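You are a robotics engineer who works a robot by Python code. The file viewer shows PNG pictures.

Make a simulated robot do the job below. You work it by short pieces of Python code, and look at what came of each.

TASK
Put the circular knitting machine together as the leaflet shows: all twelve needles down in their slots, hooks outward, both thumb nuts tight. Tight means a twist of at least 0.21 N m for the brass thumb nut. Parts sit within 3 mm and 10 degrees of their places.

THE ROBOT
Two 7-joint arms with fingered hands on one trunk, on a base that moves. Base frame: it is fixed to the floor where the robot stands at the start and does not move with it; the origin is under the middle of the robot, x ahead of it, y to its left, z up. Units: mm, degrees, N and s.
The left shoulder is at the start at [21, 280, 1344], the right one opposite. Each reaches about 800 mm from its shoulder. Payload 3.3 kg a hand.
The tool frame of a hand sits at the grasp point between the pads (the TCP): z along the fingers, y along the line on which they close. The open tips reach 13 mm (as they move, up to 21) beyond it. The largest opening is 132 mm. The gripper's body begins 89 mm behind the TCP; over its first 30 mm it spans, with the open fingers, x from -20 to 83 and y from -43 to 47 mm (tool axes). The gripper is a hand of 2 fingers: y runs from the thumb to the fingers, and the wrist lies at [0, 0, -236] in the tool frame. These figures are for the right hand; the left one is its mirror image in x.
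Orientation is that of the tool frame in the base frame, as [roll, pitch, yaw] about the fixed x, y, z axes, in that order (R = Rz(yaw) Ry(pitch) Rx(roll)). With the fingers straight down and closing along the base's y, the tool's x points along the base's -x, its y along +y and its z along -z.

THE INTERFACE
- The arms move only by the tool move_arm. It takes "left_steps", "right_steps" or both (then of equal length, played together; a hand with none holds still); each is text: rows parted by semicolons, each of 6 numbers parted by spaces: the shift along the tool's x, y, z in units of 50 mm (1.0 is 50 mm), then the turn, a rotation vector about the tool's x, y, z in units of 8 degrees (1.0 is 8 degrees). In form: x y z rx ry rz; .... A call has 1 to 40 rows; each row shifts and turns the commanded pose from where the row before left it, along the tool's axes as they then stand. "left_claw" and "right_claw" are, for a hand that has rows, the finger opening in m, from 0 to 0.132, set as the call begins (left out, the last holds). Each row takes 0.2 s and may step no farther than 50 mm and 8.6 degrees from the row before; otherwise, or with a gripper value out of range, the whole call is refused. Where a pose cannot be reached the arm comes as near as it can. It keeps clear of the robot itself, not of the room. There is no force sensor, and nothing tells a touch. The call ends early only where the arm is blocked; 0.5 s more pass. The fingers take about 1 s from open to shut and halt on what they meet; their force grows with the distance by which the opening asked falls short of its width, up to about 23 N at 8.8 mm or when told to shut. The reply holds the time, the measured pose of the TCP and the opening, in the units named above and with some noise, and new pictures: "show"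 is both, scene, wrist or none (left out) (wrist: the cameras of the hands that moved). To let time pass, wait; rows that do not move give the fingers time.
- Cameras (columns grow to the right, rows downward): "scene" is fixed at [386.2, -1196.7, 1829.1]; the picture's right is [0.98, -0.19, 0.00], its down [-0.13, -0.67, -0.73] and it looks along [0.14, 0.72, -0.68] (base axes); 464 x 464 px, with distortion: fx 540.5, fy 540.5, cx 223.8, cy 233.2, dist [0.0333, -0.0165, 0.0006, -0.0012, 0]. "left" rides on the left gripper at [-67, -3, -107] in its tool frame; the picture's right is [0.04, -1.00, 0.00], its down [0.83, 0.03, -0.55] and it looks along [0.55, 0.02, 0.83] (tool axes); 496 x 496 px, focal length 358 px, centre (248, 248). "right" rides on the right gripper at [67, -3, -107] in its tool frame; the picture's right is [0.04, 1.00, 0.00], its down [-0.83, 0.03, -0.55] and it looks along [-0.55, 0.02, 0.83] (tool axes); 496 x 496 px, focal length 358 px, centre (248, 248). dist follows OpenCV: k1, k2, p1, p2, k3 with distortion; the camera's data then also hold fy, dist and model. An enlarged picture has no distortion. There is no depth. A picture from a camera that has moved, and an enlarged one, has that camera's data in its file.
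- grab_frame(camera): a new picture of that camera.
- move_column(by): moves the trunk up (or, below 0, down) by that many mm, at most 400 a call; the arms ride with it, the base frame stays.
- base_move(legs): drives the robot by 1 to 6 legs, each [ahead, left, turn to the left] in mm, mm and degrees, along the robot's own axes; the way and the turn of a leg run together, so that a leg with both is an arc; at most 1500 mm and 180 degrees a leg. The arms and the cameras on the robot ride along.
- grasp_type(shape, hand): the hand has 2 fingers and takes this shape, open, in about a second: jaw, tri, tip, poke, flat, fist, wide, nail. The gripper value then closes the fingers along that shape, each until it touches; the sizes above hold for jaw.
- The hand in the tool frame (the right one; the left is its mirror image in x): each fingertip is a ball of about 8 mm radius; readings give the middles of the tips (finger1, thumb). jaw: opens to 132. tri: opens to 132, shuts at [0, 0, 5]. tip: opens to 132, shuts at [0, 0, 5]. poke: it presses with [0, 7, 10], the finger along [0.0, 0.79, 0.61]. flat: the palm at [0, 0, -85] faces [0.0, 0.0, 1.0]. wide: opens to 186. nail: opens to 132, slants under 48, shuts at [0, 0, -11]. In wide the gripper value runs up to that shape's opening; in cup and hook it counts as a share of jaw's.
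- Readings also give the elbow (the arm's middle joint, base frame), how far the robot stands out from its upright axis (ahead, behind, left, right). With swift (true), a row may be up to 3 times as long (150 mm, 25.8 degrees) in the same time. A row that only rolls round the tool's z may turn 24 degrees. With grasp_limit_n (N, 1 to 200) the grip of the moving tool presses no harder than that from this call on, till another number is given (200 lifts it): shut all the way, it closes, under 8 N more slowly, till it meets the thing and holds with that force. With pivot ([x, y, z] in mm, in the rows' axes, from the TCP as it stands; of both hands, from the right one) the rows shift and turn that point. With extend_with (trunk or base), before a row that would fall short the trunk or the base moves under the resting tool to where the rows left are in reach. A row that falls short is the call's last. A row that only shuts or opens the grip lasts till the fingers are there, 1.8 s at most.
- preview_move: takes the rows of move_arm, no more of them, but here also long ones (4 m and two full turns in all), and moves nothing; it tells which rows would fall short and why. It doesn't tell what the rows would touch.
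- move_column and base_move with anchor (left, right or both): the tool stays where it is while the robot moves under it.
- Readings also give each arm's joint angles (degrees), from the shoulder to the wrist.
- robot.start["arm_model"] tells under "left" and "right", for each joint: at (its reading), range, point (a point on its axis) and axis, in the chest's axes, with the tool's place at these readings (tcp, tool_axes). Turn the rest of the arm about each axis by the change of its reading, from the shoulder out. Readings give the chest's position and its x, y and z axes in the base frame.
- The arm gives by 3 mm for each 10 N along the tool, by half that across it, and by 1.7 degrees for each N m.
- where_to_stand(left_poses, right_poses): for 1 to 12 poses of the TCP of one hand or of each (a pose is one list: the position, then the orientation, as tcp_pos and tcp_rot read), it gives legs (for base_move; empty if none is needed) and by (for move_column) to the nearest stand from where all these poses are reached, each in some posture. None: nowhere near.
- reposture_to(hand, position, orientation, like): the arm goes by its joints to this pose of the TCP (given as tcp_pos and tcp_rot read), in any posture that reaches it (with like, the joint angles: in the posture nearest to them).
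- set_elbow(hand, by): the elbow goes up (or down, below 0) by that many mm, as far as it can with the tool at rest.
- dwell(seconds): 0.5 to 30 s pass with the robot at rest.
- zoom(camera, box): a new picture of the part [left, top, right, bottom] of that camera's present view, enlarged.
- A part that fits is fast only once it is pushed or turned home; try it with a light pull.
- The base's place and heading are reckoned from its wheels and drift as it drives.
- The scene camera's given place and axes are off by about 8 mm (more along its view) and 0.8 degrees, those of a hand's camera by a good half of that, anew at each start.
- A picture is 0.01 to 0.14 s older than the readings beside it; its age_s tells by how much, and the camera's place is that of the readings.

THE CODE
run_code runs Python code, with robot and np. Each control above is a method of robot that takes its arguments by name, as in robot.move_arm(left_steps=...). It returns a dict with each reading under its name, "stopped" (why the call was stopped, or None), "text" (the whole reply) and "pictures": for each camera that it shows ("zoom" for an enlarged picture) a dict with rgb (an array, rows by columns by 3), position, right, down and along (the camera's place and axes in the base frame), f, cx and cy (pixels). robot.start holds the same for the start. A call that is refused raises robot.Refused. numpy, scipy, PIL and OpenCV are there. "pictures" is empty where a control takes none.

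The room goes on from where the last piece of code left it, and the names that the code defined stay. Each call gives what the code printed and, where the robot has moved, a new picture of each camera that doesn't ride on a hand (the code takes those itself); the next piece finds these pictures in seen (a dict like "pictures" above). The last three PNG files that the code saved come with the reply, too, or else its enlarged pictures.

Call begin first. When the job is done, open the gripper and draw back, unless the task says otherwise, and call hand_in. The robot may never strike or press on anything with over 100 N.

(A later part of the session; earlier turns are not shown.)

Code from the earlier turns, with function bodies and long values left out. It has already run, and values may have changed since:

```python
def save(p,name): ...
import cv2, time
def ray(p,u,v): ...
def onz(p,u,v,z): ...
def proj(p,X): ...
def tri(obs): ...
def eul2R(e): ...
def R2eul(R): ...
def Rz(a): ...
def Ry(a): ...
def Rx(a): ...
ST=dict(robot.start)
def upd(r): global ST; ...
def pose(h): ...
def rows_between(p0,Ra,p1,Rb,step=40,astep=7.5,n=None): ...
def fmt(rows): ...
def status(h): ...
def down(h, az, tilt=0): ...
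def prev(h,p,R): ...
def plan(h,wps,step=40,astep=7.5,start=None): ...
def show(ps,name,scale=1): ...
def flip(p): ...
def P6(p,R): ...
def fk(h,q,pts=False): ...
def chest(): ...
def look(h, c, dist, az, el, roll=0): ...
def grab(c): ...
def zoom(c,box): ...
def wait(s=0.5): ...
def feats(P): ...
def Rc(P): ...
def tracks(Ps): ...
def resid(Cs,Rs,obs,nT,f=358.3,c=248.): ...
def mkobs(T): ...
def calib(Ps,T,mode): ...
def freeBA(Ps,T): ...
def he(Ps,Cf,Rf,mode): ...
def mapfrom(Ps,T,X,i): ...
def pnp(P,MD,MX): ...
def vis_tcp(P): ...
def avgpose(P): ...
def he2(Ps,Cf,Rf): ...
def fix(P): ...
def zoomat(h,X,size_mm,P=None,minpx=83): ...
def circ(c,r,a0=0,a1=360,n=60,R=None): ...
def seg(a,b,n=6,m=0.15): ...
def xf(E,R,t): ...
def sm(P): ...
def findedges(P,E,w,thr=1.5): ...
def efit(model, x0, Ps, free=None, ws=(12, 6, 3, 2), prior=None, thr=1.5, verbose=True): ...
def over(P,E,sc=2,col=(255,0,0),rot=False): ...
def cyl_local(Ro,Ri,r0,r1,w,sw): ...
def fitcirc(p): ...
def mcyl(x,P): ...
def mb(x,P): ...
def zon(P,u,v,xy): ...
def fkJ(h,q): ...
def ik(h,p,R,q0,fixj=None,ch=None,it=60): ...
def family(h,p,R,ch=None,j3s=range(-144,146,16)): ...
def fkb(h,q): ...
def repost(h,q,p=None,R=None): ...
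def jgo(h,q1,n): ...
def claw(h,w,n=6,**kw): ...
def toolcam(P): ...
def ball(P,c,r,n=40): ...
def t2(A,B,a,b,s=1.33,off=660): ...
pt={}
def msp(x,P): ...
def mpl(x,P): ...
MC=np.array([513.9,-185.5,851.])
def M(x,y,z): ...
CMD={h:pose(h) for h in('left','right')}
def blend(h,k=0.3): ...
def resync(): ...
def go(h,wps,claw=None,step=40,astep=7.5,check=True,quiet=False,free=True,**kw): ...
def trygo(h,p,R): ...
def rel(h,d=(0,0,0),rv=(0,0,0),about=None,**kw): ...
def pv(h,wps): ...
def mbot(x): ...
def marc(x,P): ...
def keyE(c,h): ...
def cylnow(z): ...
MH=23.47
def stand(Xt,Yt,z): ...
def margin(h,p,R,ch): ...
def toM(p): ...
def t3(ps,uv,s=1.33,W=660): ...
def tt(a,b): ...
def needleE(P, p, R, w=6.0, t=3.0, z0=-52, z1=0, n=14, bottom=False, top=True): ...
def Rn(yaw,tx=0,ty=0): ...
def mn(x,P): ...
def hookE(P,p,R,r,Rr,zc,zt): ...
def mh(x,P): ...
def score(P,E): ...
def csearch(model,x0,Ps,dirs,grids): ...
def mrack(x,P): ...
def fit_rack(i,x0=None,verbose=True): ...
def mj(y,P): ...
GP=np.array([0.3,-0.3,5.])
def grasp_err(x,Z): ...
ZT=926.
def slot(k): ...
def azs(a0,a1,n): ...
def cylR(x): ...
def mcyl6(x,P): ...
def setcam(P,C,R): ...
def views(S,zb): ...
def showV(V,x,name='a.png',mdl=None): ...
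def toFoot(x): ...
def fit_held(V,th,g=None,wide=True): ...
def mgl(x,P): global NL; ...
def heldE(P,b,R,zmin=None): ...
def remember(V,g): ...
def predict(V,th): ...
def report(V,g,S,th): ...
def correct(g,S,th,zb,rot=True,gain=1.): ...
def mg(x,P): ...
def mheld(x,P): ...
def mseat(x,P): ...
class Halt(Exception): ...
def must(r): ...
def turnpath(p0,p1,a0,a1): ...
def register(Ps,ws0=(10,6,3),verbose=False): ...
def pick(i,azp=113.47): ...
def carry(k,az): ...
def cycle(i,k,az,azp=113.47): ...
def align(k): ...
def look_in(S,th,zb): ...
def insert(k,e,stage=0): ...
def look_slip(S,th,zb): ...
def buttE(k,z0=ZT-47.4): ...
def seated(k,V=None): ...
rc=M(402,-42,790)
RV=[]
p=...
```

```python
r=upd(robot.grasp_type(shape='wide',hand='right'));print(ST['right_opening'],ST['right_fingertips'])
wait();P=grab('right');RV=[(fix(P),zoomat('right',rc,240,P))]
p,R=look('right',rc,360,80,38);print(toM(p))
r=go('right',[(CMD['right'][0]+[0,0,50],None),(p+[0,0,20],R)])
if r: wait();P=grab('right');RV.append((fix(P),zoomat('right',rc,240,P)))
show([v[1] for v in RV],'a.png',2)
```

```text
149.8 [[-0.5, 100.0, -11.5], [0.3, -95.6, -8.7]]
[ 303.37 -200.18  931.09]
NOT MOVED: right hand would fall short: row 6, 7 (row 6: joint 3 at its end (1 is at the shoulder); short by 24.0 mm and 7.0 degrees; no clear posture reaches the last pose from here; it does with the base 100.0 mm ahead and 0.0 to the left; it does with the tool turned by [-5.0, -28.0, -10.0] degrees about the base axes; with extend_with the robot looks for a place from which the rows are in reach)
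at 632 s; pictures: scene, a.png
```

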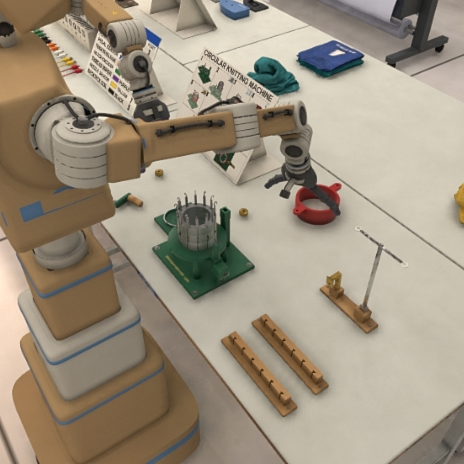

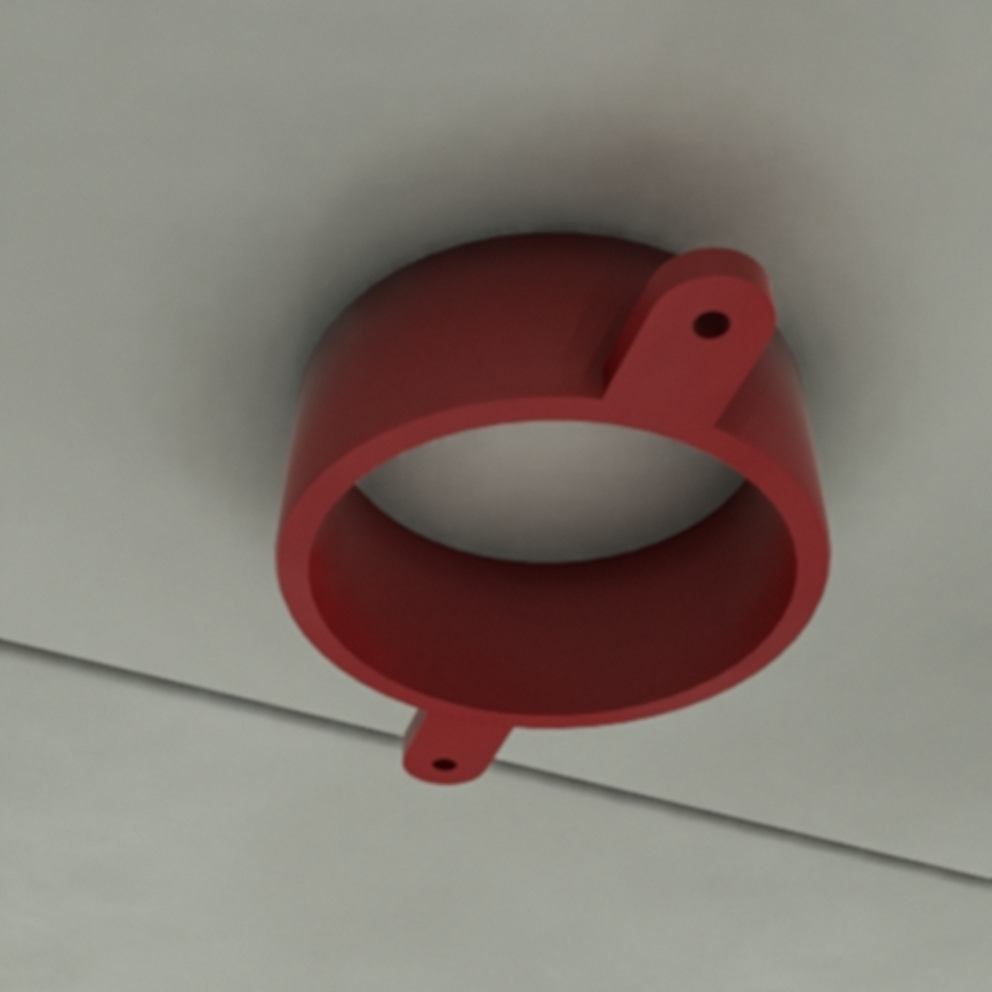

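```python
Z=RV[0][1]
hs=[]
for zt in (805,810,815):
    a,b=onz(Z,712/2,324/2,zt),onz(Z,444/2,765/2,zt);print(zt,(a+b)/2,np.linalg.norm(a-b),np.degrees(np.arctan2(*(b-a)[1::-1])))
def ringE(P,c,R,Ro,Ri,H,Rh,rh,we=12.5,bottom=True):
    v=R.T@(P['position']-c);az=np.degrees(np.arctan2(v[1],v[0]))
    E=[circ([0,0,0],Ri,n=72),circ([0,0,0],Ro,15,165,30),circ([0,0,0],Ro,195,345,30)]
    for s in(-1,1):
        E+=[circ([s*Rh,0,0],rh,n=12),circ([s*Rh,0,0],we,-90+(s<0)*180,90+(s<0)*180,10)]+[seg([s*(Ro+2),t*we,0],[s*Rh,t*we,0],4) for t in(-1,1)]
    if bottom: E+=[circ([0,0,-H],Ro,az-40,az+40,16),circ([0,0,-H],Ri,az+180-45,az+180+45,16)]
    return xf(np.vstack(E),R,c)
def mr(x,P): return ringE(P,x[:3],Rz(x[3]),x[4],x[5],x[2]-761,x[6],x[7],x[8])
a,b=onz(Z,712/2,324/2,810),onz(Z,444/2,765/2,810)
xr=efit(mr,[*(a+b)/2,np.degrees(np.arctan2(*(b-a)[1::-1])),64,56.5,np.linalg.norm(a-b)/2,3.6,12.5],[Z],ws=(10,6,3,2));print(toM(xr[:3]))
r=go('right',[(CMD['right'][0]+[0,0,80],None),(M(120,-130,1000),down('right',113.47))],claw=128)
claw('right',128,3);print(ST['right_opening'],ST['right_fingertips'])
PL=fix(grab('left'));PR=fix(grab('right'));show([over(Z,mr(xr,Z),1),PL,PR],'a.png',1.33)
```

```text
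805 [901.9  -43.33 805.  ] 183.71046368966407 29.699392803285004
810 [897.56 -48.51 810.  ] 179.07408709246982 29.699392803284997
815 [893.21 -53.69 815.  ] 174.43771049527558 29.69939280328499
fit [895.28 -51.18 812.34  29.65  63.75  56.81  87.81   3.24  12.05] med 0.23 inl 0.93
[402.22 -27.22 812.34]
right t=634.8 pos=[676.4, -258.1, 1001.0] rot=[-179.9, -0.2, -66.4] open=128.0 j=[106.2, 20.3, -127.1, 85.4, -59.7, 16.8, -25.7] stop=None err [-0.95 -0.25  1.  ] [-0.14 -0.17  0.13]
128.0 [[0.4, 71.3, 4.8], [0.5, -72.7, 5.6]]
at 636 s; pictures: scene, a.png
```

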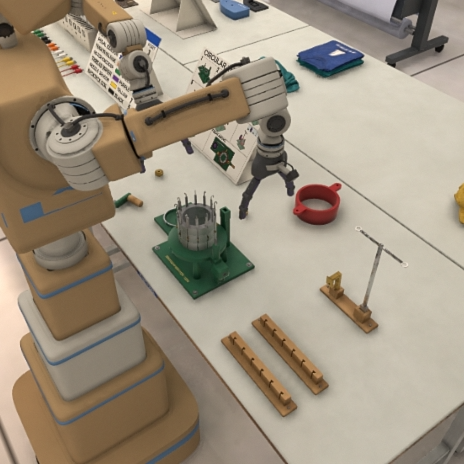

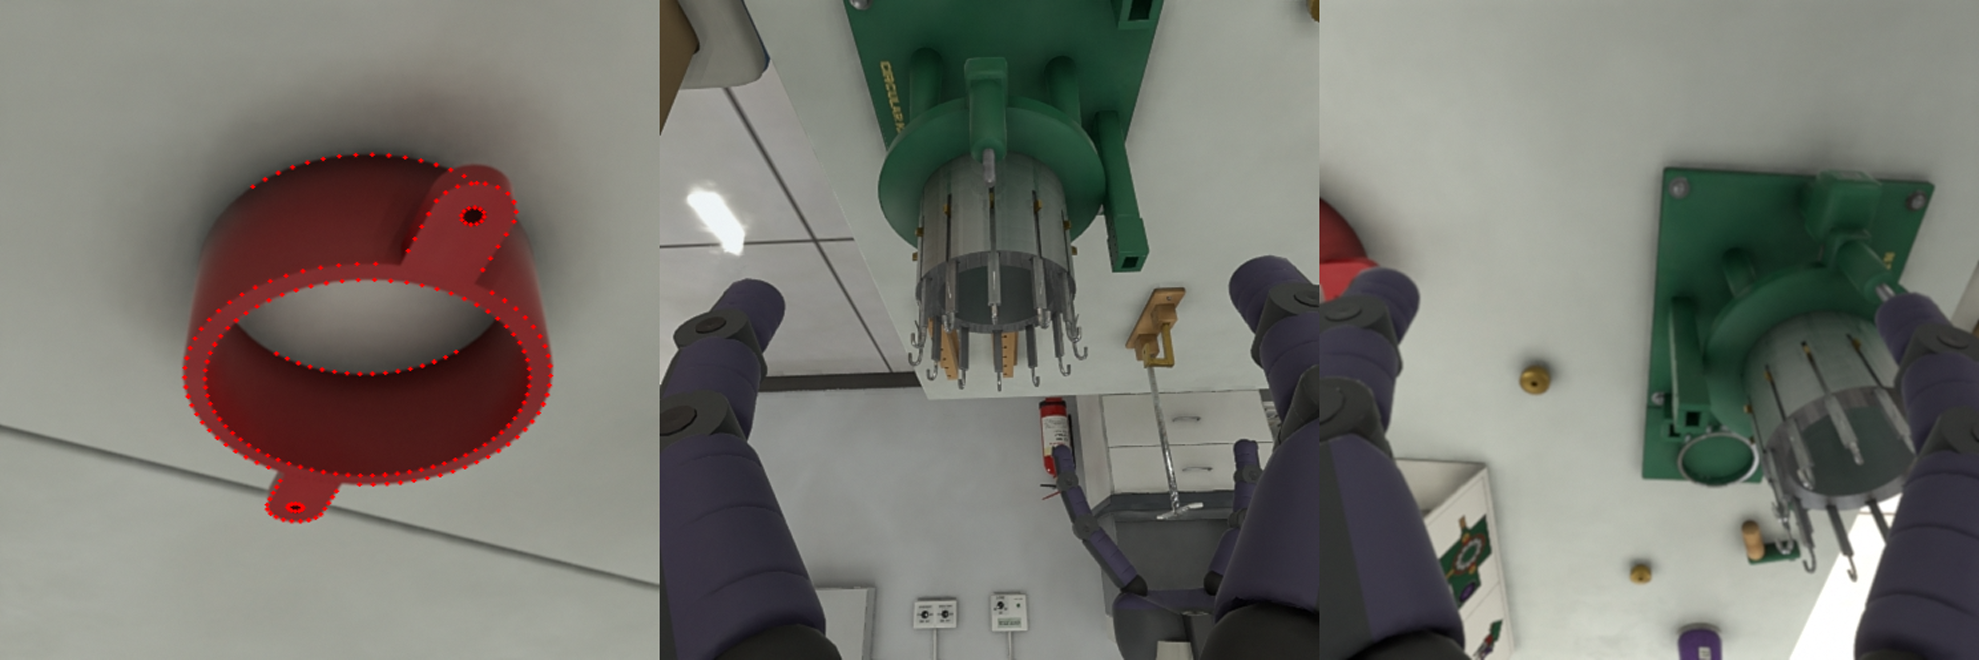

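```python
p,R=pose('right')
Zh=zoomat('left',p+[0,0,45],190)
def rectify(P,o,ex,ey,xr_,yr,s=5):
    xs=np.arange(xr_[0],xr_[1],1/s);ys=np.arange(yr[1],yr[0],-1/s);X,Y=np.meshgrid(xs,ys)
    u=proj(P,(np.array(o)+X.reshape(-1,1)*ex+Y.reshape(-1,1)*ey)).reshape(*X.shape,2).astype(np.float32)-.5
    a=cv2.remap(P['rgb'],u[...,0],u[...,1],cv2.INTER_CUBIC).copy();st=10 if s<12 else 5
    for x in range(int(np.ceil(xr_[0]/st))*st,int(xr_[1]),st):
        c=int((x-xr_[0])*s);a[::4,c]=(255,255,0);cv2.putText(a,str(x),(c+1,12),0,.38,(255,255,0),1)
    for y in range(int(np.ceil(yr[0]/st))*st+st,int(yr[1]),st):
        c=int((yr[1]-y)*s);a[c,::4]=(255,255,0);cv2.putText(a,str(y),(1,c-1),0,.38,(255,255,0),1)
    return a
show(rectify(Zh,p,R[:,1],-R[:,2],(-90,90),(-25,125)),'a.png')
```

```text
at 636 s; pictures: a.png
```

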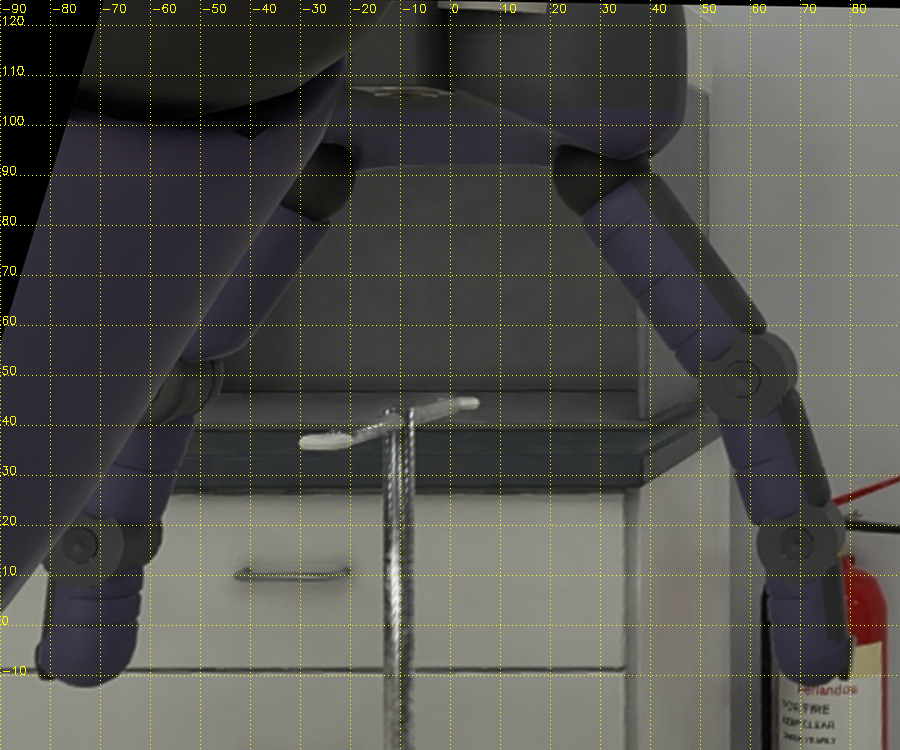

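```python
def stand2(Xt,Yt,z,hd=0): return M(Xt+7,Yt,z),Rz(MH+hd).T
def side(h,phi,tau): return down(h,MH+phi+180,-tau)
def best(h,p,R,ch):
    out=(-99,None,None)
    for j3 in (-140,-125,-110,-95,-80,-60):
        for q0 in ([100,30,j3,90,-30,10,140],[100,30,j3,90,-30,10,-140]):
            q,P=ik(h,p,R,q0,2,ch,40)
            if q is not None: break
        if q is None: continue
        m=min(q[1]+8,144-q[3],q[3]-25,84-abs(q[4]),170-q[0],80-abs(q[5]),172-abs(q[6]))
        if m>out[0]: out=(m,q,P)
    return out
rm=toM(xr[:3])
for Yt in(112,200,300):
  for hd in(0,15,30):
    for z in(1180,1260):
        m,q,P=best('right',M(*rm[:2],806),side('right',-19,55),stand2(-320,Yt,z,hd))
        if q is not None: print(Yt,hd,z,round(m),q.round(),toM(P[3]).round(),toM(P[4]).round())
print('place')
for Xt,Yt in((-320,112),(-360,112),(-360,50),(-400,112)):
    for z in(1180,1260,1330):
      for zz in (896,1040):
        m,q,P=best('right',M(0,0,zz),side('right',65,55),stand2(Xt,Yt,z))
        if q is not None: print(Xt,Yt,z,zz,round(m),q.round(),toM(P[3]).round())
```

```text
112 15 1180 14 [  69.   11.  -95.   39.  -30.  -51. -138.] [  42. -108. 1074.] [191.   2. 997.]
112 30 1180 31 [  87.   23. -140.   68.  -53.  -39.  -74.] [ 125.  -66. 1148.] [ 204.   54. 1008.]
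112 30 1260 26 [  64.   27. -110.   51.  -33.  -52. -111.] [ 102.  -96. 1134.] [ 207.   18. 1009.]
200 15 1180 30 [  75.   25. -110.   55.  -33.  -46. -124.] [  54.  -91. 1100.] [ 194.   14. 1004.]
200 15 1260 3 [  52.   15.  -80.   28.   -1.  -40. -169.] [  11.  -52. 1091.] [167.   6. 979.]
200 30 1180 33 [  89.   40. -140.   80.  -43.  -47.  -87.] [ 129.  -66. 1158.] [ 211.   42. 1012.]
200 30 1260 36 [  74.   33. -140.   62.  -32.  -44.  -89.] [ 118.  -37. 1172.] [ 207.   41. 1011.]
300 15 1180 37 [  73.   40. -110.   62.  -22.  -42. -135.] [  36.  -68. 1105.] [186.  12. 999.]
300 15 1260 13 [  55.   30.  -95.   38.   -6.  -34. -153.] [  17.  -24. 1110.] [172.  14. 990.]
300 30 1180 32 [  89.   60. -140.   84.  -21.  -48. -112.] [ 100.  -63. 1159.] [ 203.   20. 1009.]
300 30 1260 36 [  72.   49. -140.   67.  -13.  -44. -106.] [ 107.  -18. 1180.] [ 201.   28. 1009.]
place
-320 112 1180 896 8 [ 53.  64. -80. 136. -25. -18. 158.] [-175. -416. 1095.]
-320 112 1260 896 21 [ 23.  57. -60. 123. -25. -15. 139.] [-212. -395. 1102.]
-320 112 1260 1040 -2 [ 114.   58. -140.  143.   -4.  -17.  174.] [-135. -403. 1311.]
-320 112 1330 896 35 [ 16.  50. -60. 109. -20.  -9. 126.] [-226. -373. 1139.]
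-320 112 1330 1040 9 [ 36.  62. -60. 135. -33. -18. 156.] [-191. -410. 1212.]
-360 112 1180 896 14 [ 42.  58. -60. 128. -37. -14. 158.] [-209. -400. 1063.]
-360 112 1180 1040 4 [ 135.   54. -140.  138.  -10.   -3. -168.] [-190. -390. 1297.]
-360 112 1260 896 28 [ 30.  53. -60. 116. -29. -11. 141.] [-228. -384. 1100.]
-360 112 1260 1040 -2 [ 56.  60. -60. 134. -45. -11. 174.] [-191. -406. 1182.]
-360 112 1330 896 42 [ 22.  47. -60. 102. -24.  -6. 128.] [-241. -361. 1137.]
-360 112 1330 1040 15 [ 41.  58. -60. 127. -37. -14. 157.] [-210. -399. 1210.]
-360 50 1180 896 10 [ 43.  45. -60. 126. -43. -25. 162.] [-172. -415. 1030.]
-360 50 1180 1040 8 [  77.   45.  -60.  136.  -60.  -13. -160.] [-115. -414. 1145.]
-360 50 1260 896 29 [ 30.  42. -60. 115. -32. -22. 141.] [-207. -403. 1067.]
-360 50 1260 1040 -3 [ 114.   37. -140.  133.    4.  -21. -175.] [-106. -387. 1342.]
-360 50 1330 896 43 [ 23.  37. -60. 101. -25. -15. 127.] [-228. -383. 1109.]
-360 50 1330 1040 12 [ 42.  45. -60. 126. -42. -25. 160.] [-175. -415. 1176.]
-400 112 1180 896 15 [ 47.  54. -60. 118. -40.  -9. 157.] [-228. -386. 1062.]
-400 112 1180 1040 4 [ 132.   50. -140.  128.   -7.    2. -168.] [-213. -375. 1301.]
-400 112 1260 896 31 [ 35.  49. -60. 107. -33.  -7. 141.] [-245. -369. 1099.]
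-400 112 1260 1040 2 [ 59.  56. -60. 124. -47.  -7. 170.] [-213. -393. 1179.]
-400 112 1330 896 43 [ 28.  43. -60.  94. -28.  -2. 129.] [-255. -345. 1136.]
-400 112 1330 1040 16 [ 46.  54. -60. 118. -39.  -9. 156.] [-229. -385. 1208.]
at 636 s; pictures: none, as the robot has not moved
```

```python
def best(h,p,R,ch,j7s=(40,)):
    out=(-99,None,None)
    for j3 in (-140,-125,-110,-95,-80):
        for j7 in j7s:
            q,P=ik(h,p,R,[100,30,j3,90,-30,10,j7],2,ch,40)
            if q is not None: break
        if q is None: continue
        m=min(q[1]+8,144-q[3],q[3]-25,84-abs(q[4]),170-q[0],80-abs(q[5]),172-abs(q[6]))
        if m>out[0]: out=(m,q,P)
    return out
for Yt in(112,200,280):
  for hd in(10,20,30):
    for z in(1200,1260):
        m,q,P=best('right',M(*rm[:2],806),down('right',MH-19,52),stand2(-320,Yt,z,hd))
        if q is not None: print(Yt,hd,z,round(m),q.round(),toM(P[3]).round(),toM(P[4]).round())
print('place')
for Xt,Yt in((-340,112),(-340,50),(-400,50)):
    for z in(1260,1330,1400):
      for zz in (896,1040):
        m,q,P=best('right',M(0,0,zz),down('right',MH+65,52),stand2(Xt,Yt,z))
        if q is not None: print(Xt,Yt,z,zz,round(m),q.round(),toM(P[3]).round())
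print({k:toM(v) for k,v in pt.items()})
```

```text
112 20 1200 21 [ 68.  19. -95.  46. -35. -52.  49.] [  67. -118. 1093.] [ 206.    2. 1012.]
112 20 1260 1 [ 55.  10. -80.  26.  -8. -46.  18.] [  33.  -84. 1099.] [183.  -4. 994.]
112 30 1200 33 [  80.   29. -125.   64.  -51.  -44.   91.] [ 124.  -93. 1142.] [ 217.   37. 1022.]
112 30 1260 26 [  65.   28. -110.   51.  -36.  -49.   70.] [ 105.  -97. 1141.] [ 214.   18. 1020.]
200 10 1200 12 [ 62.  16. -80.  37. -16. -45.  15.] [  12.  -77. 1070.] [181.  -2. 992.]
200 20 1200 34 [  74.   32. -110.   60.  -35.  -46.   60.] [  74.  -97. 1120.] [ 206.   13. 1017.]
200 20 1260 21 [ 52.  29. -80.  46.  -9. -48.  20.] [  38.  -91. 1099.] [185.  -5. 995.]
200 30 1200 37 [  87.   40. -140.   76.  -40.  -43.   91.] [ 128.  -64. 1170.] [ 216.   38. 1022.]
200 30 1260 38 [  76.   34. -140.   63.  -32.  -40.   90.] [ 120.  -41. 1180.] [ 213.   38. 1021.]
280 10 1200 19 [ 60.  28. -80.  44. -16. -41.  15.] [   5.  -57. 1073.] [178.   3. 994.]
280 20 1200 40 [  79.   41. -125.   65.  -27.  -39.   63.] [  70.  -61. 1143.] [ 202.   20. 1017.]
280 20 1260 26 [ 49.  39. -80.  51.  -8. -42.  19.] [  29.  -64. 1108.] [181.   2. 996.]
280 30 1200 36 [  87.   55. -140.   80.  -25.  -44.   74.] [ 110.  -58. 1172.] [ 212.   24. 1020.]
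280 30 1260 39 [  75.   47. -140.   67.  -18.  -41.   77.] [ 112.  -27. 1186.] [ 209.   28. 1020.]
place
-340 112 1260 896 23 [ 43.  57. -80. 121. -21. -16. -34.] [-188. -394. 1133.]
-340 112 1260 1040 5 [ 108.   58. -125.  139.  -17.  -14.    0.] [-148. -401. 1300.]
-340 112 1330 896 37 [  72.   41. -140.  107.   21.  -11.  -27.] [-103. -343. 1242.]
-340 112 1330 1040 12 [ 57.  61. -80. 132. -31. -17. -17.] [-175. -406. 1246.]
-340 112 1400 896 52 [ 37.  44. -95.  91.  -1.  -2. -47.] [-181. -347. 1218.]
-340 112 1400 1040 22 [ 44.  57. -80. 122. -21. -16. -33.] [-188. -395. 1275.]
-340 50 1260 896 24 [ 44.  45. -80. 120. -23. -26. -31.] [-158. -415. 1103.]
-340 50 1260 1040 7 [ 75.  47. -80. 137. -45. -24.  10.] [-104. -421. 1210.]
-340 50 1330 896 38 [ 34.  41. -80. 106. -15. -19. -44.] [-179. -398. 1139.]
-340 50 1330 1040 14 [ 58.  47. -80. 130. -35. -28. -11.] [-129. -422. 1221.]
-340 50 1400 896 43 [ 37.  35. -95.  90.  -1.  -9. -46.] [-165. -372. 1198.]
-340 50 1400 1040 24 [ 44.  46. -80. 120. -24. -26. -30.] [-157. -416. 1246.]
-400 50 1260 896 37 [ 51.  41. -80. 107. -27. -17. -29.] [-190. -398. 1115.]
-400 50 1260 1040 21 [ 76.  45. -80. 123. -43. -15.   2.] [-155. -412. 1213.]
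-400 50 1330 896 45 [ 51.  37. -95.  95. -11. -10. -34.] [-184. -379. 1173.]
-400 50 1330 1040 27 [ 63.  44. -80. 117. -35. -18. -13.] [-171. -408. 1231.]
-400 50 1400 896 38 [ 43.  30. -95.  78.  -6.  -1. -41.] [-195. -348. 1207.]
-400 50 1400 1040 36 [ 51.  41. -80. 108. -27. -17. -28.] [-189. -398. 1257.]
{'studL': array([ -1.25,  88.63, 914.35]), 'studR': array([ -1.55, -83.87, 916.23]), 'post': array([ 87.97,  -0.45, 900.35]), 'mast': array([ 83.75, 107.29, 805.74]), 'bolt': array([-74.31,  99.67, 774.84]), 'nut2': array([212.96,  86.1 , 773.58]), 'keyN': array([-44.02,   1.52, 857.66]), 'keyF': array([ 41.24,   1.56, 857.81])}
at 636 s; pictures: none, as the robot has not moved
```

```python
r=go('left',[(CMD['left'][0]+[0,0,40],None),(M(-20,300,1080),down('left',-40,5))])
r=go('right',[(M(60,-330,1060),down('right',MH,20))],claw=186)
r=upd(robot.base_move(legs=[[0,88,0],[0,0,30]]));print(ST['robot x, y, heading'],r['stopped'])
r=upd(robot.move_column(by=-70));wait();resync();print(toM(ST['chest position']),toM(CMD['right'][0]),toM(CMD['left'][0]))
Rk=down('right',xr[3]-25,52);ck=np.r_[xr[:2],806]
pre=ck-Rk[:,2]*60+[0,0,60]
print(pv('right',[(pre+[0,0,50],Rk),(pre,Rk),(ck+[0,0,50],Rk),(ck,Rk)]))
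```

```text
left t=637.8 pos=[378.8, 80.9, 1079.9] rot=[179.9, -5.0, -39.9] open=124.7 j=[113.2, 31.8, -105.9, 131.3, -70.4, 9.3, 36.2] stop=None err [ 1.13  0.08 -0.1 ] [-0.08  0.06  0.09]
right t=641.0 pos=[702.7, -464.9, 1059.6] rot=[179.6, 19.9, -156.4] open=184.5 j=[117.7, 74.8, -119.9, 117.3, -68.4, -8.2, 39.9] stop=None err [ 0.74  0.3  -0.4 ] [0.3  0.24 0.27]
[138.2, -131.9, 54.2] None
[-317.99  201.41 1263.5 ] [233.47  17.46 990.2 ] [-157.26  516.35 1009.8 ]
(14, 'every row is in reach\n')
at 646 s; pictures: scene
```

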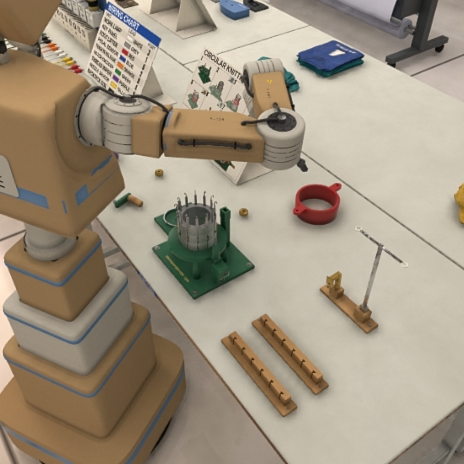

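```python
p,R=look('right',xr[:3],270,15,45);print(toM(p))
r=go('right',[(p+[0,0,30],R),(p,R)]);wait()
Z=zoomat('right',xr[:3]-[0,0,15],220)
RP=dict(Ro=xr[4],Ri=xr[5],H=xr[2]-761,Rh=xr[6],rh=xr[7],we=xr[8])
def mr6(x,P): return ringE(P,x[:3],cylR(x),**RP)
x=csearch(mr6,np.r_[xr[:4],0,0],[Z],np.eye(6)[:2],[np.arange(-12,12.1,1)]*2)
x=efit(mr6,x,[Z],free=[0,1,2,3],ws=(6,3,2));xr6=x;print(x[:4]-xr[:4]);show(over(Z,mr6(x,Z),2),'a.png')
```

```text
[298.84 -14.84 911.52]
right t=647.6 pos=[795.3, -79.8, 911.4] rot=[179.9, 11.7, -164.7] open=184.6 j=[85.7, 60.6, -96.8, 82.3, -72.7, -11.2, 59.9] stop=None err [-0.22  1.19 -0.12] [ 0.15 -0.17  0.32]
fit [894.6  -39.93 810.88  30.49   0.     0.  ] med 0.24 inl 0.93
[-0.68 11.25 -1.46  0.83]
at 648 s; pictures: scene, a.png
```

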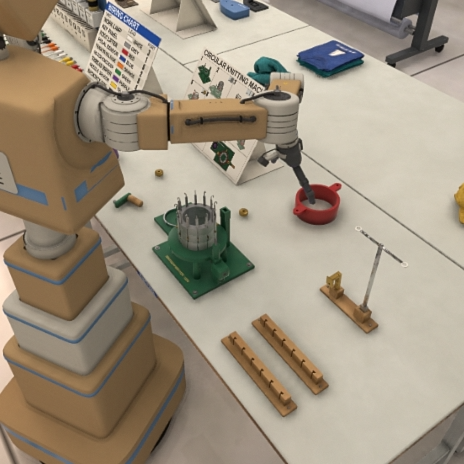

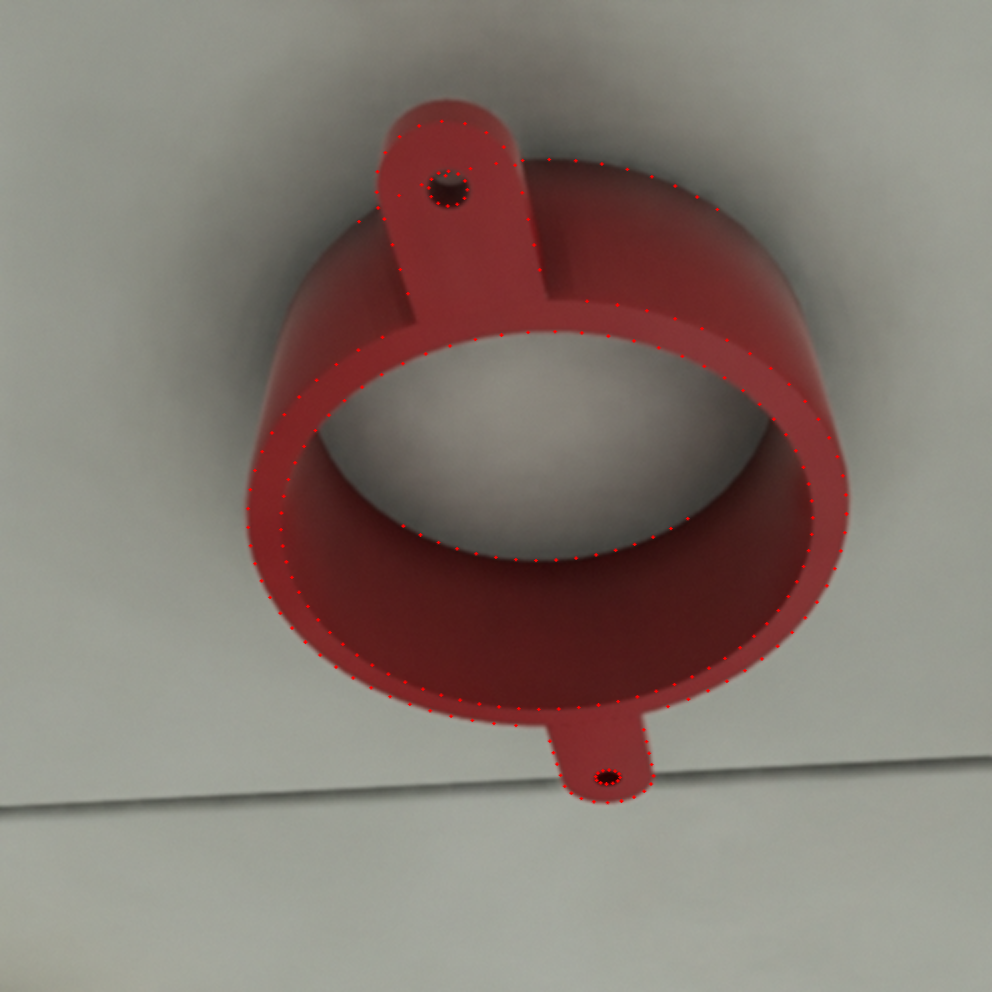

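```python
Rk=down('right',xr6[3]-25,52);ck=np.r_[xr6[:2],803.5]-Rk@GP
r=go('right',[(ck+[0,0,110],Rk),(ck+[0,0,45],Rk,20)],claw=146);wait()
P=fix(grab('right'));a=over(P,mr6(xr6,P),1)
r=go('right',[(ck,Rk,8)]);wait()
P=fix(grab('right'));show([a,over(P,mr6(xr6,P),1),zoom('scene',[265,150,355,240])],'a.png',1.33)
```

```text
right t=651.2 pos=[890.2, -39.1, 853.4] rot=[-180.0, 52.0, -174.7] open=145.1 j=[70.6, 47.9, -110.6, 73.1, -32.8, -52.8, 65.2] stop=None err [-0.64  0.89  1.59] [-0.   -0.   -0.19]
right t=653.4 pos=[891.2, -38.8, 804.6] rot=[-179.9, 52.0, -174.6] open=145.1 j=[64.2, 42.1, -112.8, 62.3, -24.4, -49.1, 63.3] stop=None err [ 0.36  1.19 -2.21] [-0.06 -0.01 -0.16]
at 654 s; pictures: scene, a.png
```

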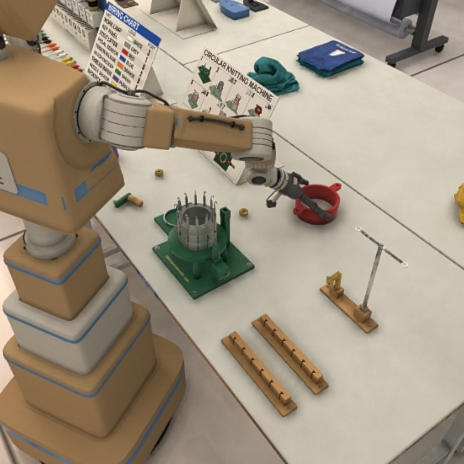

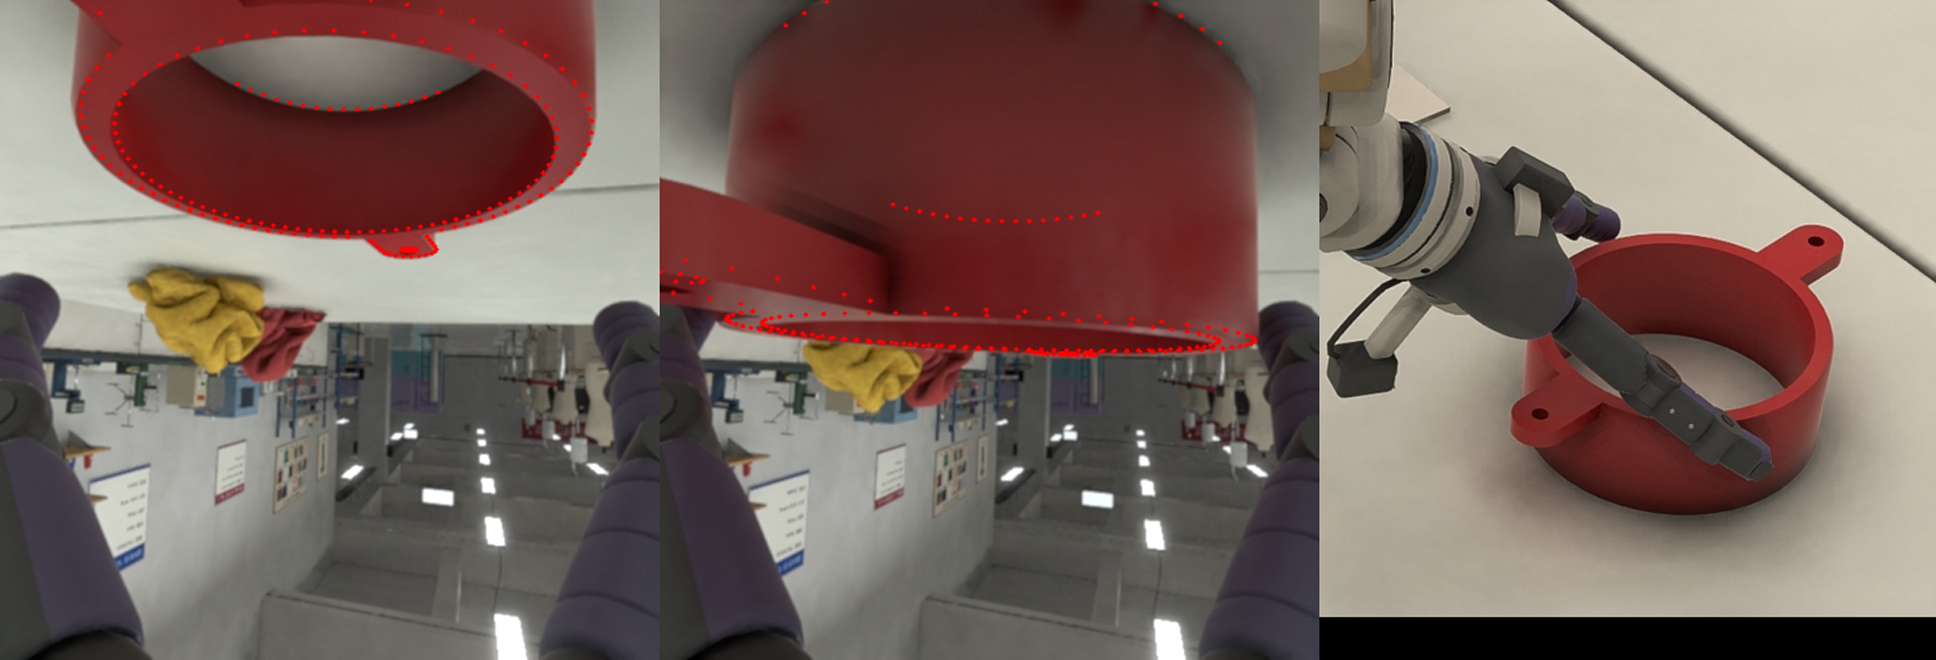

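```python
claw('right',132,3,grasp_limit_n=200);claw('right',100,6);print(status('right'),ST['right_fingertips'])
P1=fix(grab('right'))
r=rel('right',[0,0,20],step=4);wait()
P=fix(grab('right'));show([over(P1,mr6(xr6,P1),1),over(P,mr6(xr6+[0,0,20,0,0,0],P),1),zoom('scene',[265,150,355,240])],'a.png',1.33)
```

```text
right t=657.0 pos=[890.6, -40.5, 806.7] rot=[180.0, 52.0, -174.6] open=125.8 j=[64.3, 42.2, -112.8, 62.3, -24.3, -49.0, 63.2] stop=None [[-0.8, 68.2, 6.1], [-0.3, -70.6, 5.2]]
right t=658.4 pos=[891.0, -40.6, 826.7] rot=[179.9, 52.1, -174.7] open=125.8 j=[67.7, 44.5, -113.2, 67.4, -28.1, -50.6, 65.1] stop=None err [ 0.05 -0.97  0.55] [ 0.09 -0.09 -0.06]
at 659 s; pictures: scene, a.png
```

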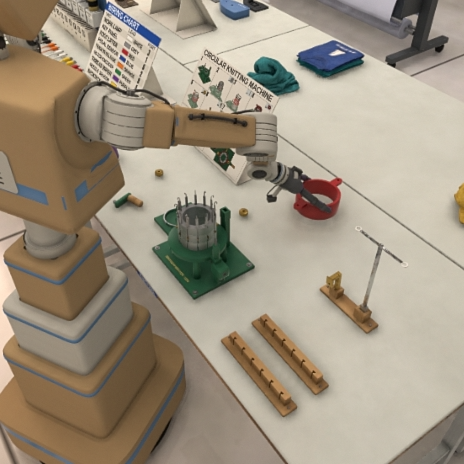

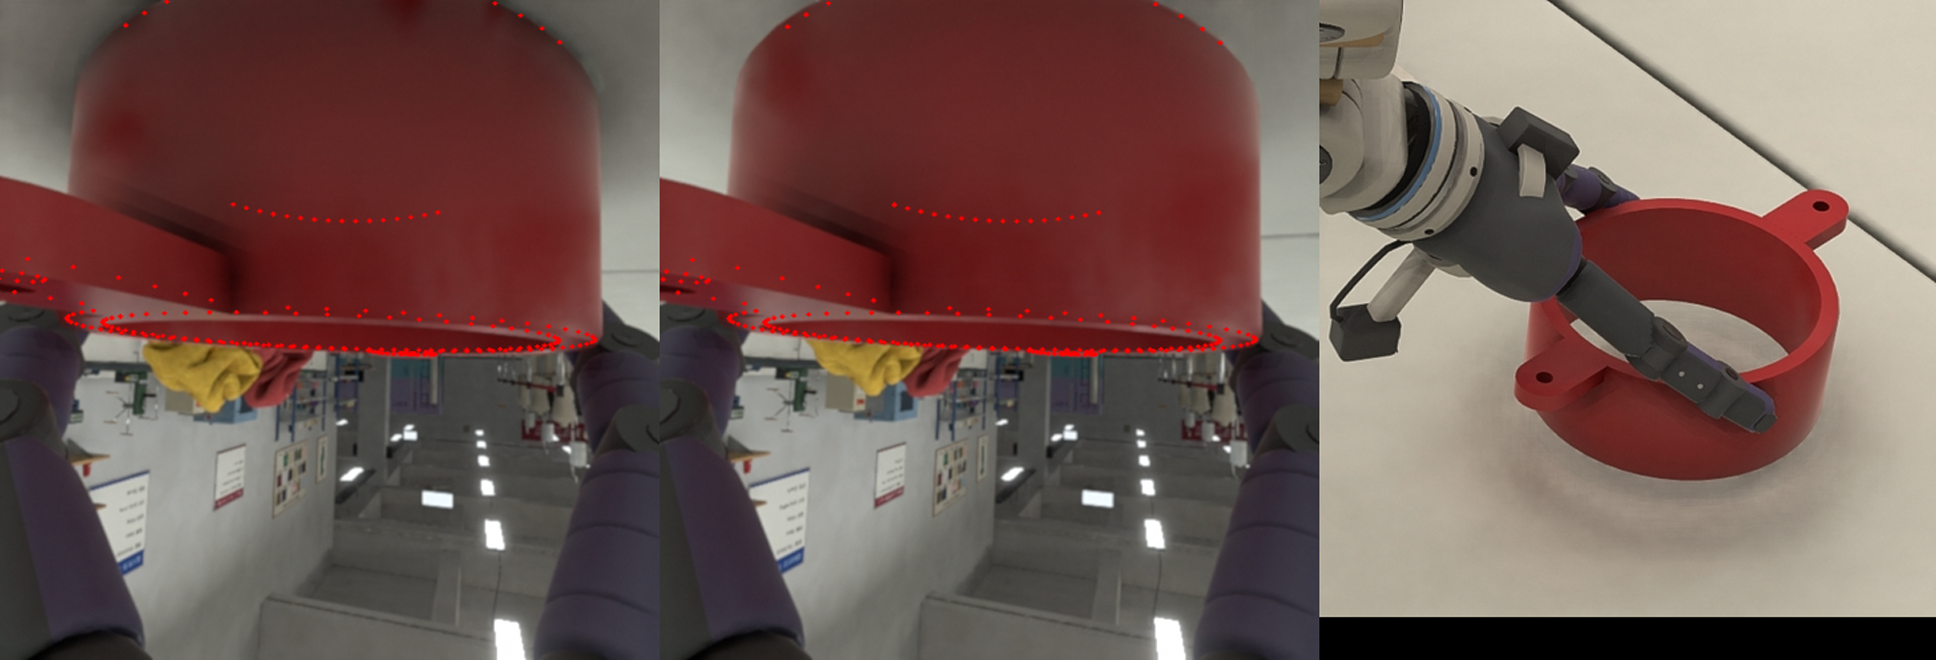

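```python
p,R=CMD['right']
r=must(go('right',[(p+[0,0,150],R,20),(M(300,-20,1010),Rz(25)@R,25)],astep=4))
r=upd(robot.move_column(by=110));wait();resync();print(status('right'))
p,R=CMD['right']
r=must(go('right',[(M(250,40,1110),Rz(25)@R,25)],astep=4))
r=upd(robot.base_move(legs=[[0,0,-30.7],[-55,-150,0]]));print(ST['robot x, y, heading'],r['stopped']);wait();resync()
print(toM(ST['chest position']),toM(CMD['right'][0]),toM(CMD['left'][0]),status('right'))
P=fix(grab('right'));show([P1,P],'a.png')
```

```text
right t=662.5 pos=[800.1, -84.1, 1010.1] rot=[179.7, 52.1, -149.8] open=125.7 j=[83.5, 87.7, -99.8, 127.4, -38.7, -52.9, 40.3] stop=None err [1.45 1.16 0.1 ] [0.23 0.02 0.  ]
right t=665.1 pos=[799.7, -85.6, 1120.2] rot=[179.6, 52.1, -149.9] open=125.7 j=[53.7, 87.4, -68.9, 127.2, -40.6, -52.9, 40.2] stop=None
right t=666.9 pos=[728.9, -50.1, 1108.8] rot=[-179.9, 51.7, -124.7] open=125.4 j=[46.6, 94.1, -74.7, 131.7, -12.3, -36.0, 7.6] stop=None err [ 0.01  0.04 -1.2 ] [-0.5  -0.03 -0.19]
[146.3, -290.9, 22.2] None
[-376.99   49.21 1379.6 ] [  18.77 -388.63 1109.7 ] [ -74.93  232.69 1119.8 ] right t=671.2 pos=[687.5, -535.4, 1109.7] rot=[179.9, 51.8, -156.6] open=125.9 j=[46.7, 94.0, -74.6, 131.7, -12.5, -36.1, 7.9] stop=None
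at 671 s; pictures: scene, a.png
```

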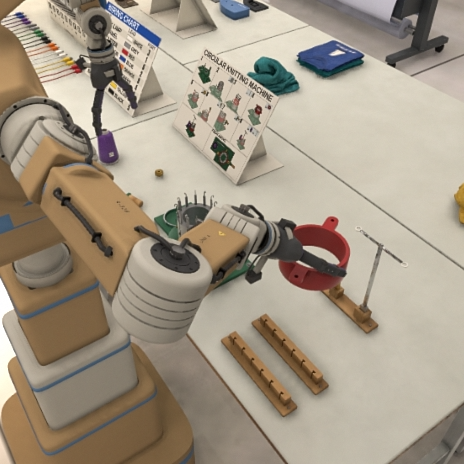

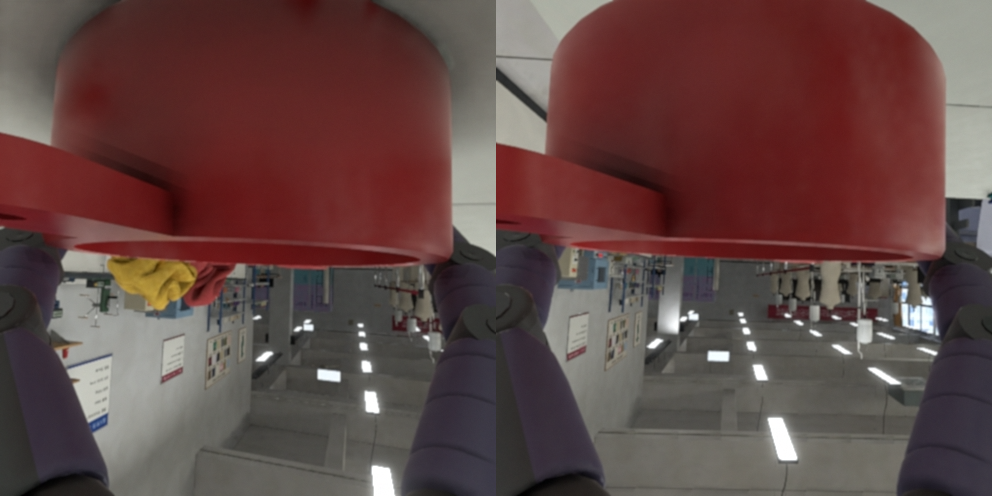

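```python
pO,RO=look('left',M(0,0,935),350,MH-90,48);print(toM(pO))
r=must(go('left',[(pO,RO)]));wait()
def reloc(h='left',rng=14):
    global MC,MH
    P=grab(h);Z=zoomat(h,M(0,0,930),170,P);x0=np.r_[MC[:2],ZT,MH,0,0]
    x=csearch(mcyl6,x0,[Z],np.eye(6)[[0,1]],[np.arange(-rng,rng+.1,1.)]*2)
    x=csearch(mcyl6,x,[Z],np.eye(6)[[0,1,3]],[[-.5,0,.5],[-.5,0,.5],np.arange(-2.5,2.6,.5)])
    x=efit(mcyl6,x,[Z],free=[0,1,2,3],ws=(4,3,2));print('shift',x-x0)
    o=onz(Z,*proj(Z,x[:3])[0],ZT);MC[:2]=(o[:2]+x[:2])/2;MH=x[3];return fix(P),Z,x
P,Z,x=reloc()
ZsL=zoomat('left',M(0,88,905),50);ZsR=zoomat('left',M(0,-88,905),50)
def studE(s,zt=914,zs=893): return np.vstack([circ(M(0,s*88,zt),2,n=12),circ(M(0,s*88,zs),10,n=24)])
show([P,over(Z,mcyl6(x,Z),1),over(ZsL,studE(1),1),over(ZsR,studE(-1),1)],'a.png')
```

```text
[   4.74  152.32 1098.88]
left t=672.5 pos=[460.7, -42.6, 1098.3] rot=[179.9, -8.6, -66.4] open=124.7 j=[103.6, 17.9, -105.2, 99.3, -68.2, 11.8, -5.7] stop=None err [ 1.51  2.19 -0.58] [-0.13  0.05  0.12]
fit [ 516.48 -189.27  925.81   23.04    0.      0.  ] med 0.17 inl 0.75
shift [ 0.98 -2.87 -0.19 -0.43  0.    0.  ]
at 673 s; pictures: scene, a.png
```

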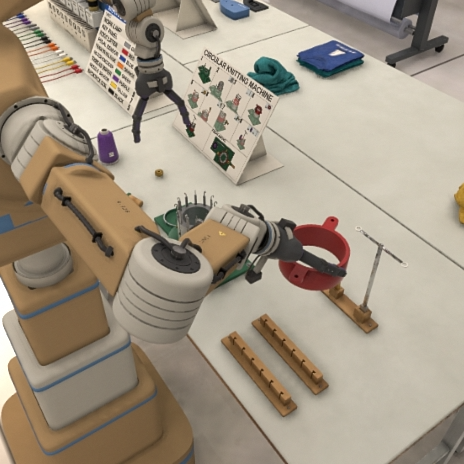

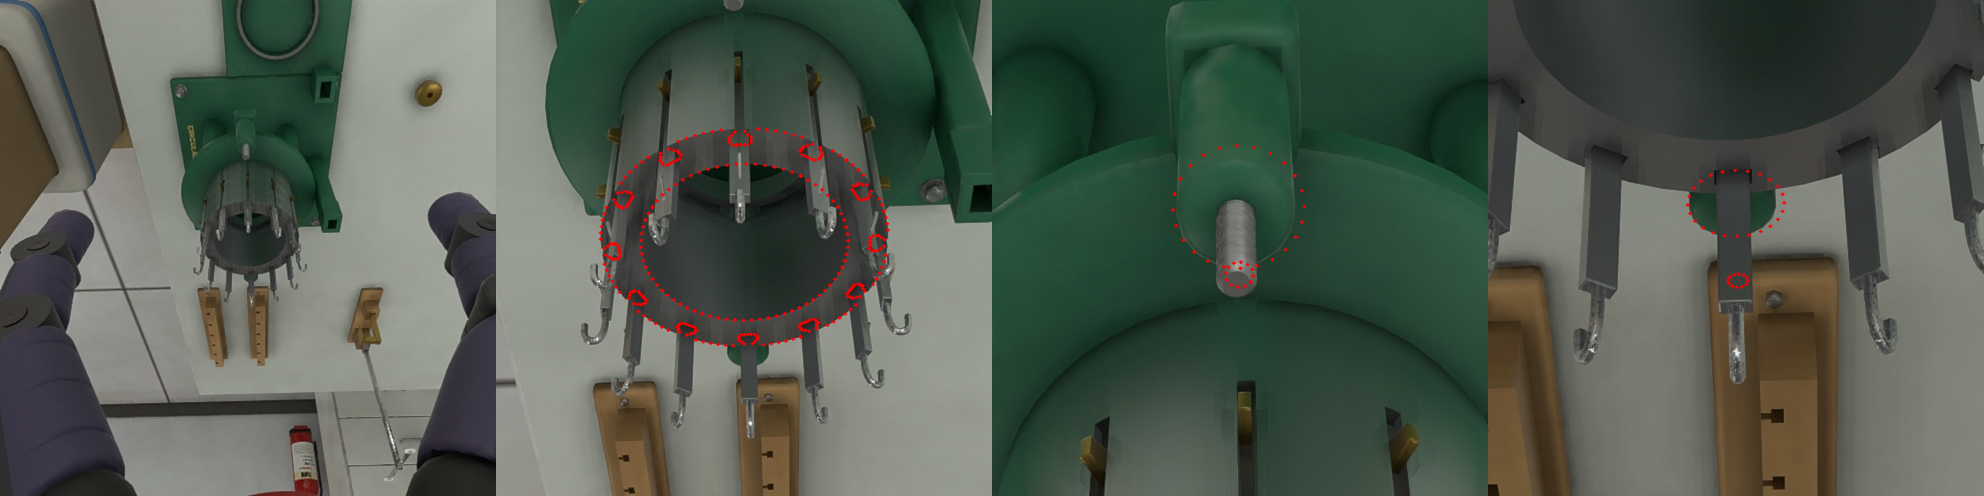

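```python
(Z1,ZsL1,ZsR1),_=register([Z,ZsL,ZsR])
pO2,RO2=look('left',M(0,0,935),340,MH-90+42,48);print(toM(pO2))
r=must(go('left',[(pO2,RO2)]));wait()
P=grab('left');(Z2,ZsL2,ZsR2),d=register([zoomat('left',M(0,0,930),170,P),zoomat('left',M(0,88,905),50,P),zoomat('left',M(0,-88,905),50,P)]);print(d)
show([over(ZsL1,studE(1),2)[300:800,250:750],over(ZsL2,studE(1),2)[300:800,250:750],over(ZsR2,studE(-1),2)[300:800,250:750]],'a.png',1.3)
```

```text
[ -94.08  111.24 1091.46]
left t=674.8 pos=[387.6, -123.7, 1090.8] rot=[-179.8, -8.5, -24.6] open=124.7 j=[103.5, 6.6, -101.2, 122.7, -71.8, -2.1, 68.9] stop=None err [ 1.26 -0.06 -0.66] [ 0.18 -0.08  0.39]
[ 0.31 -0.99  0.44  0.06 -0.08  0.02]
at 675 s; pictures: scene, a.png
```

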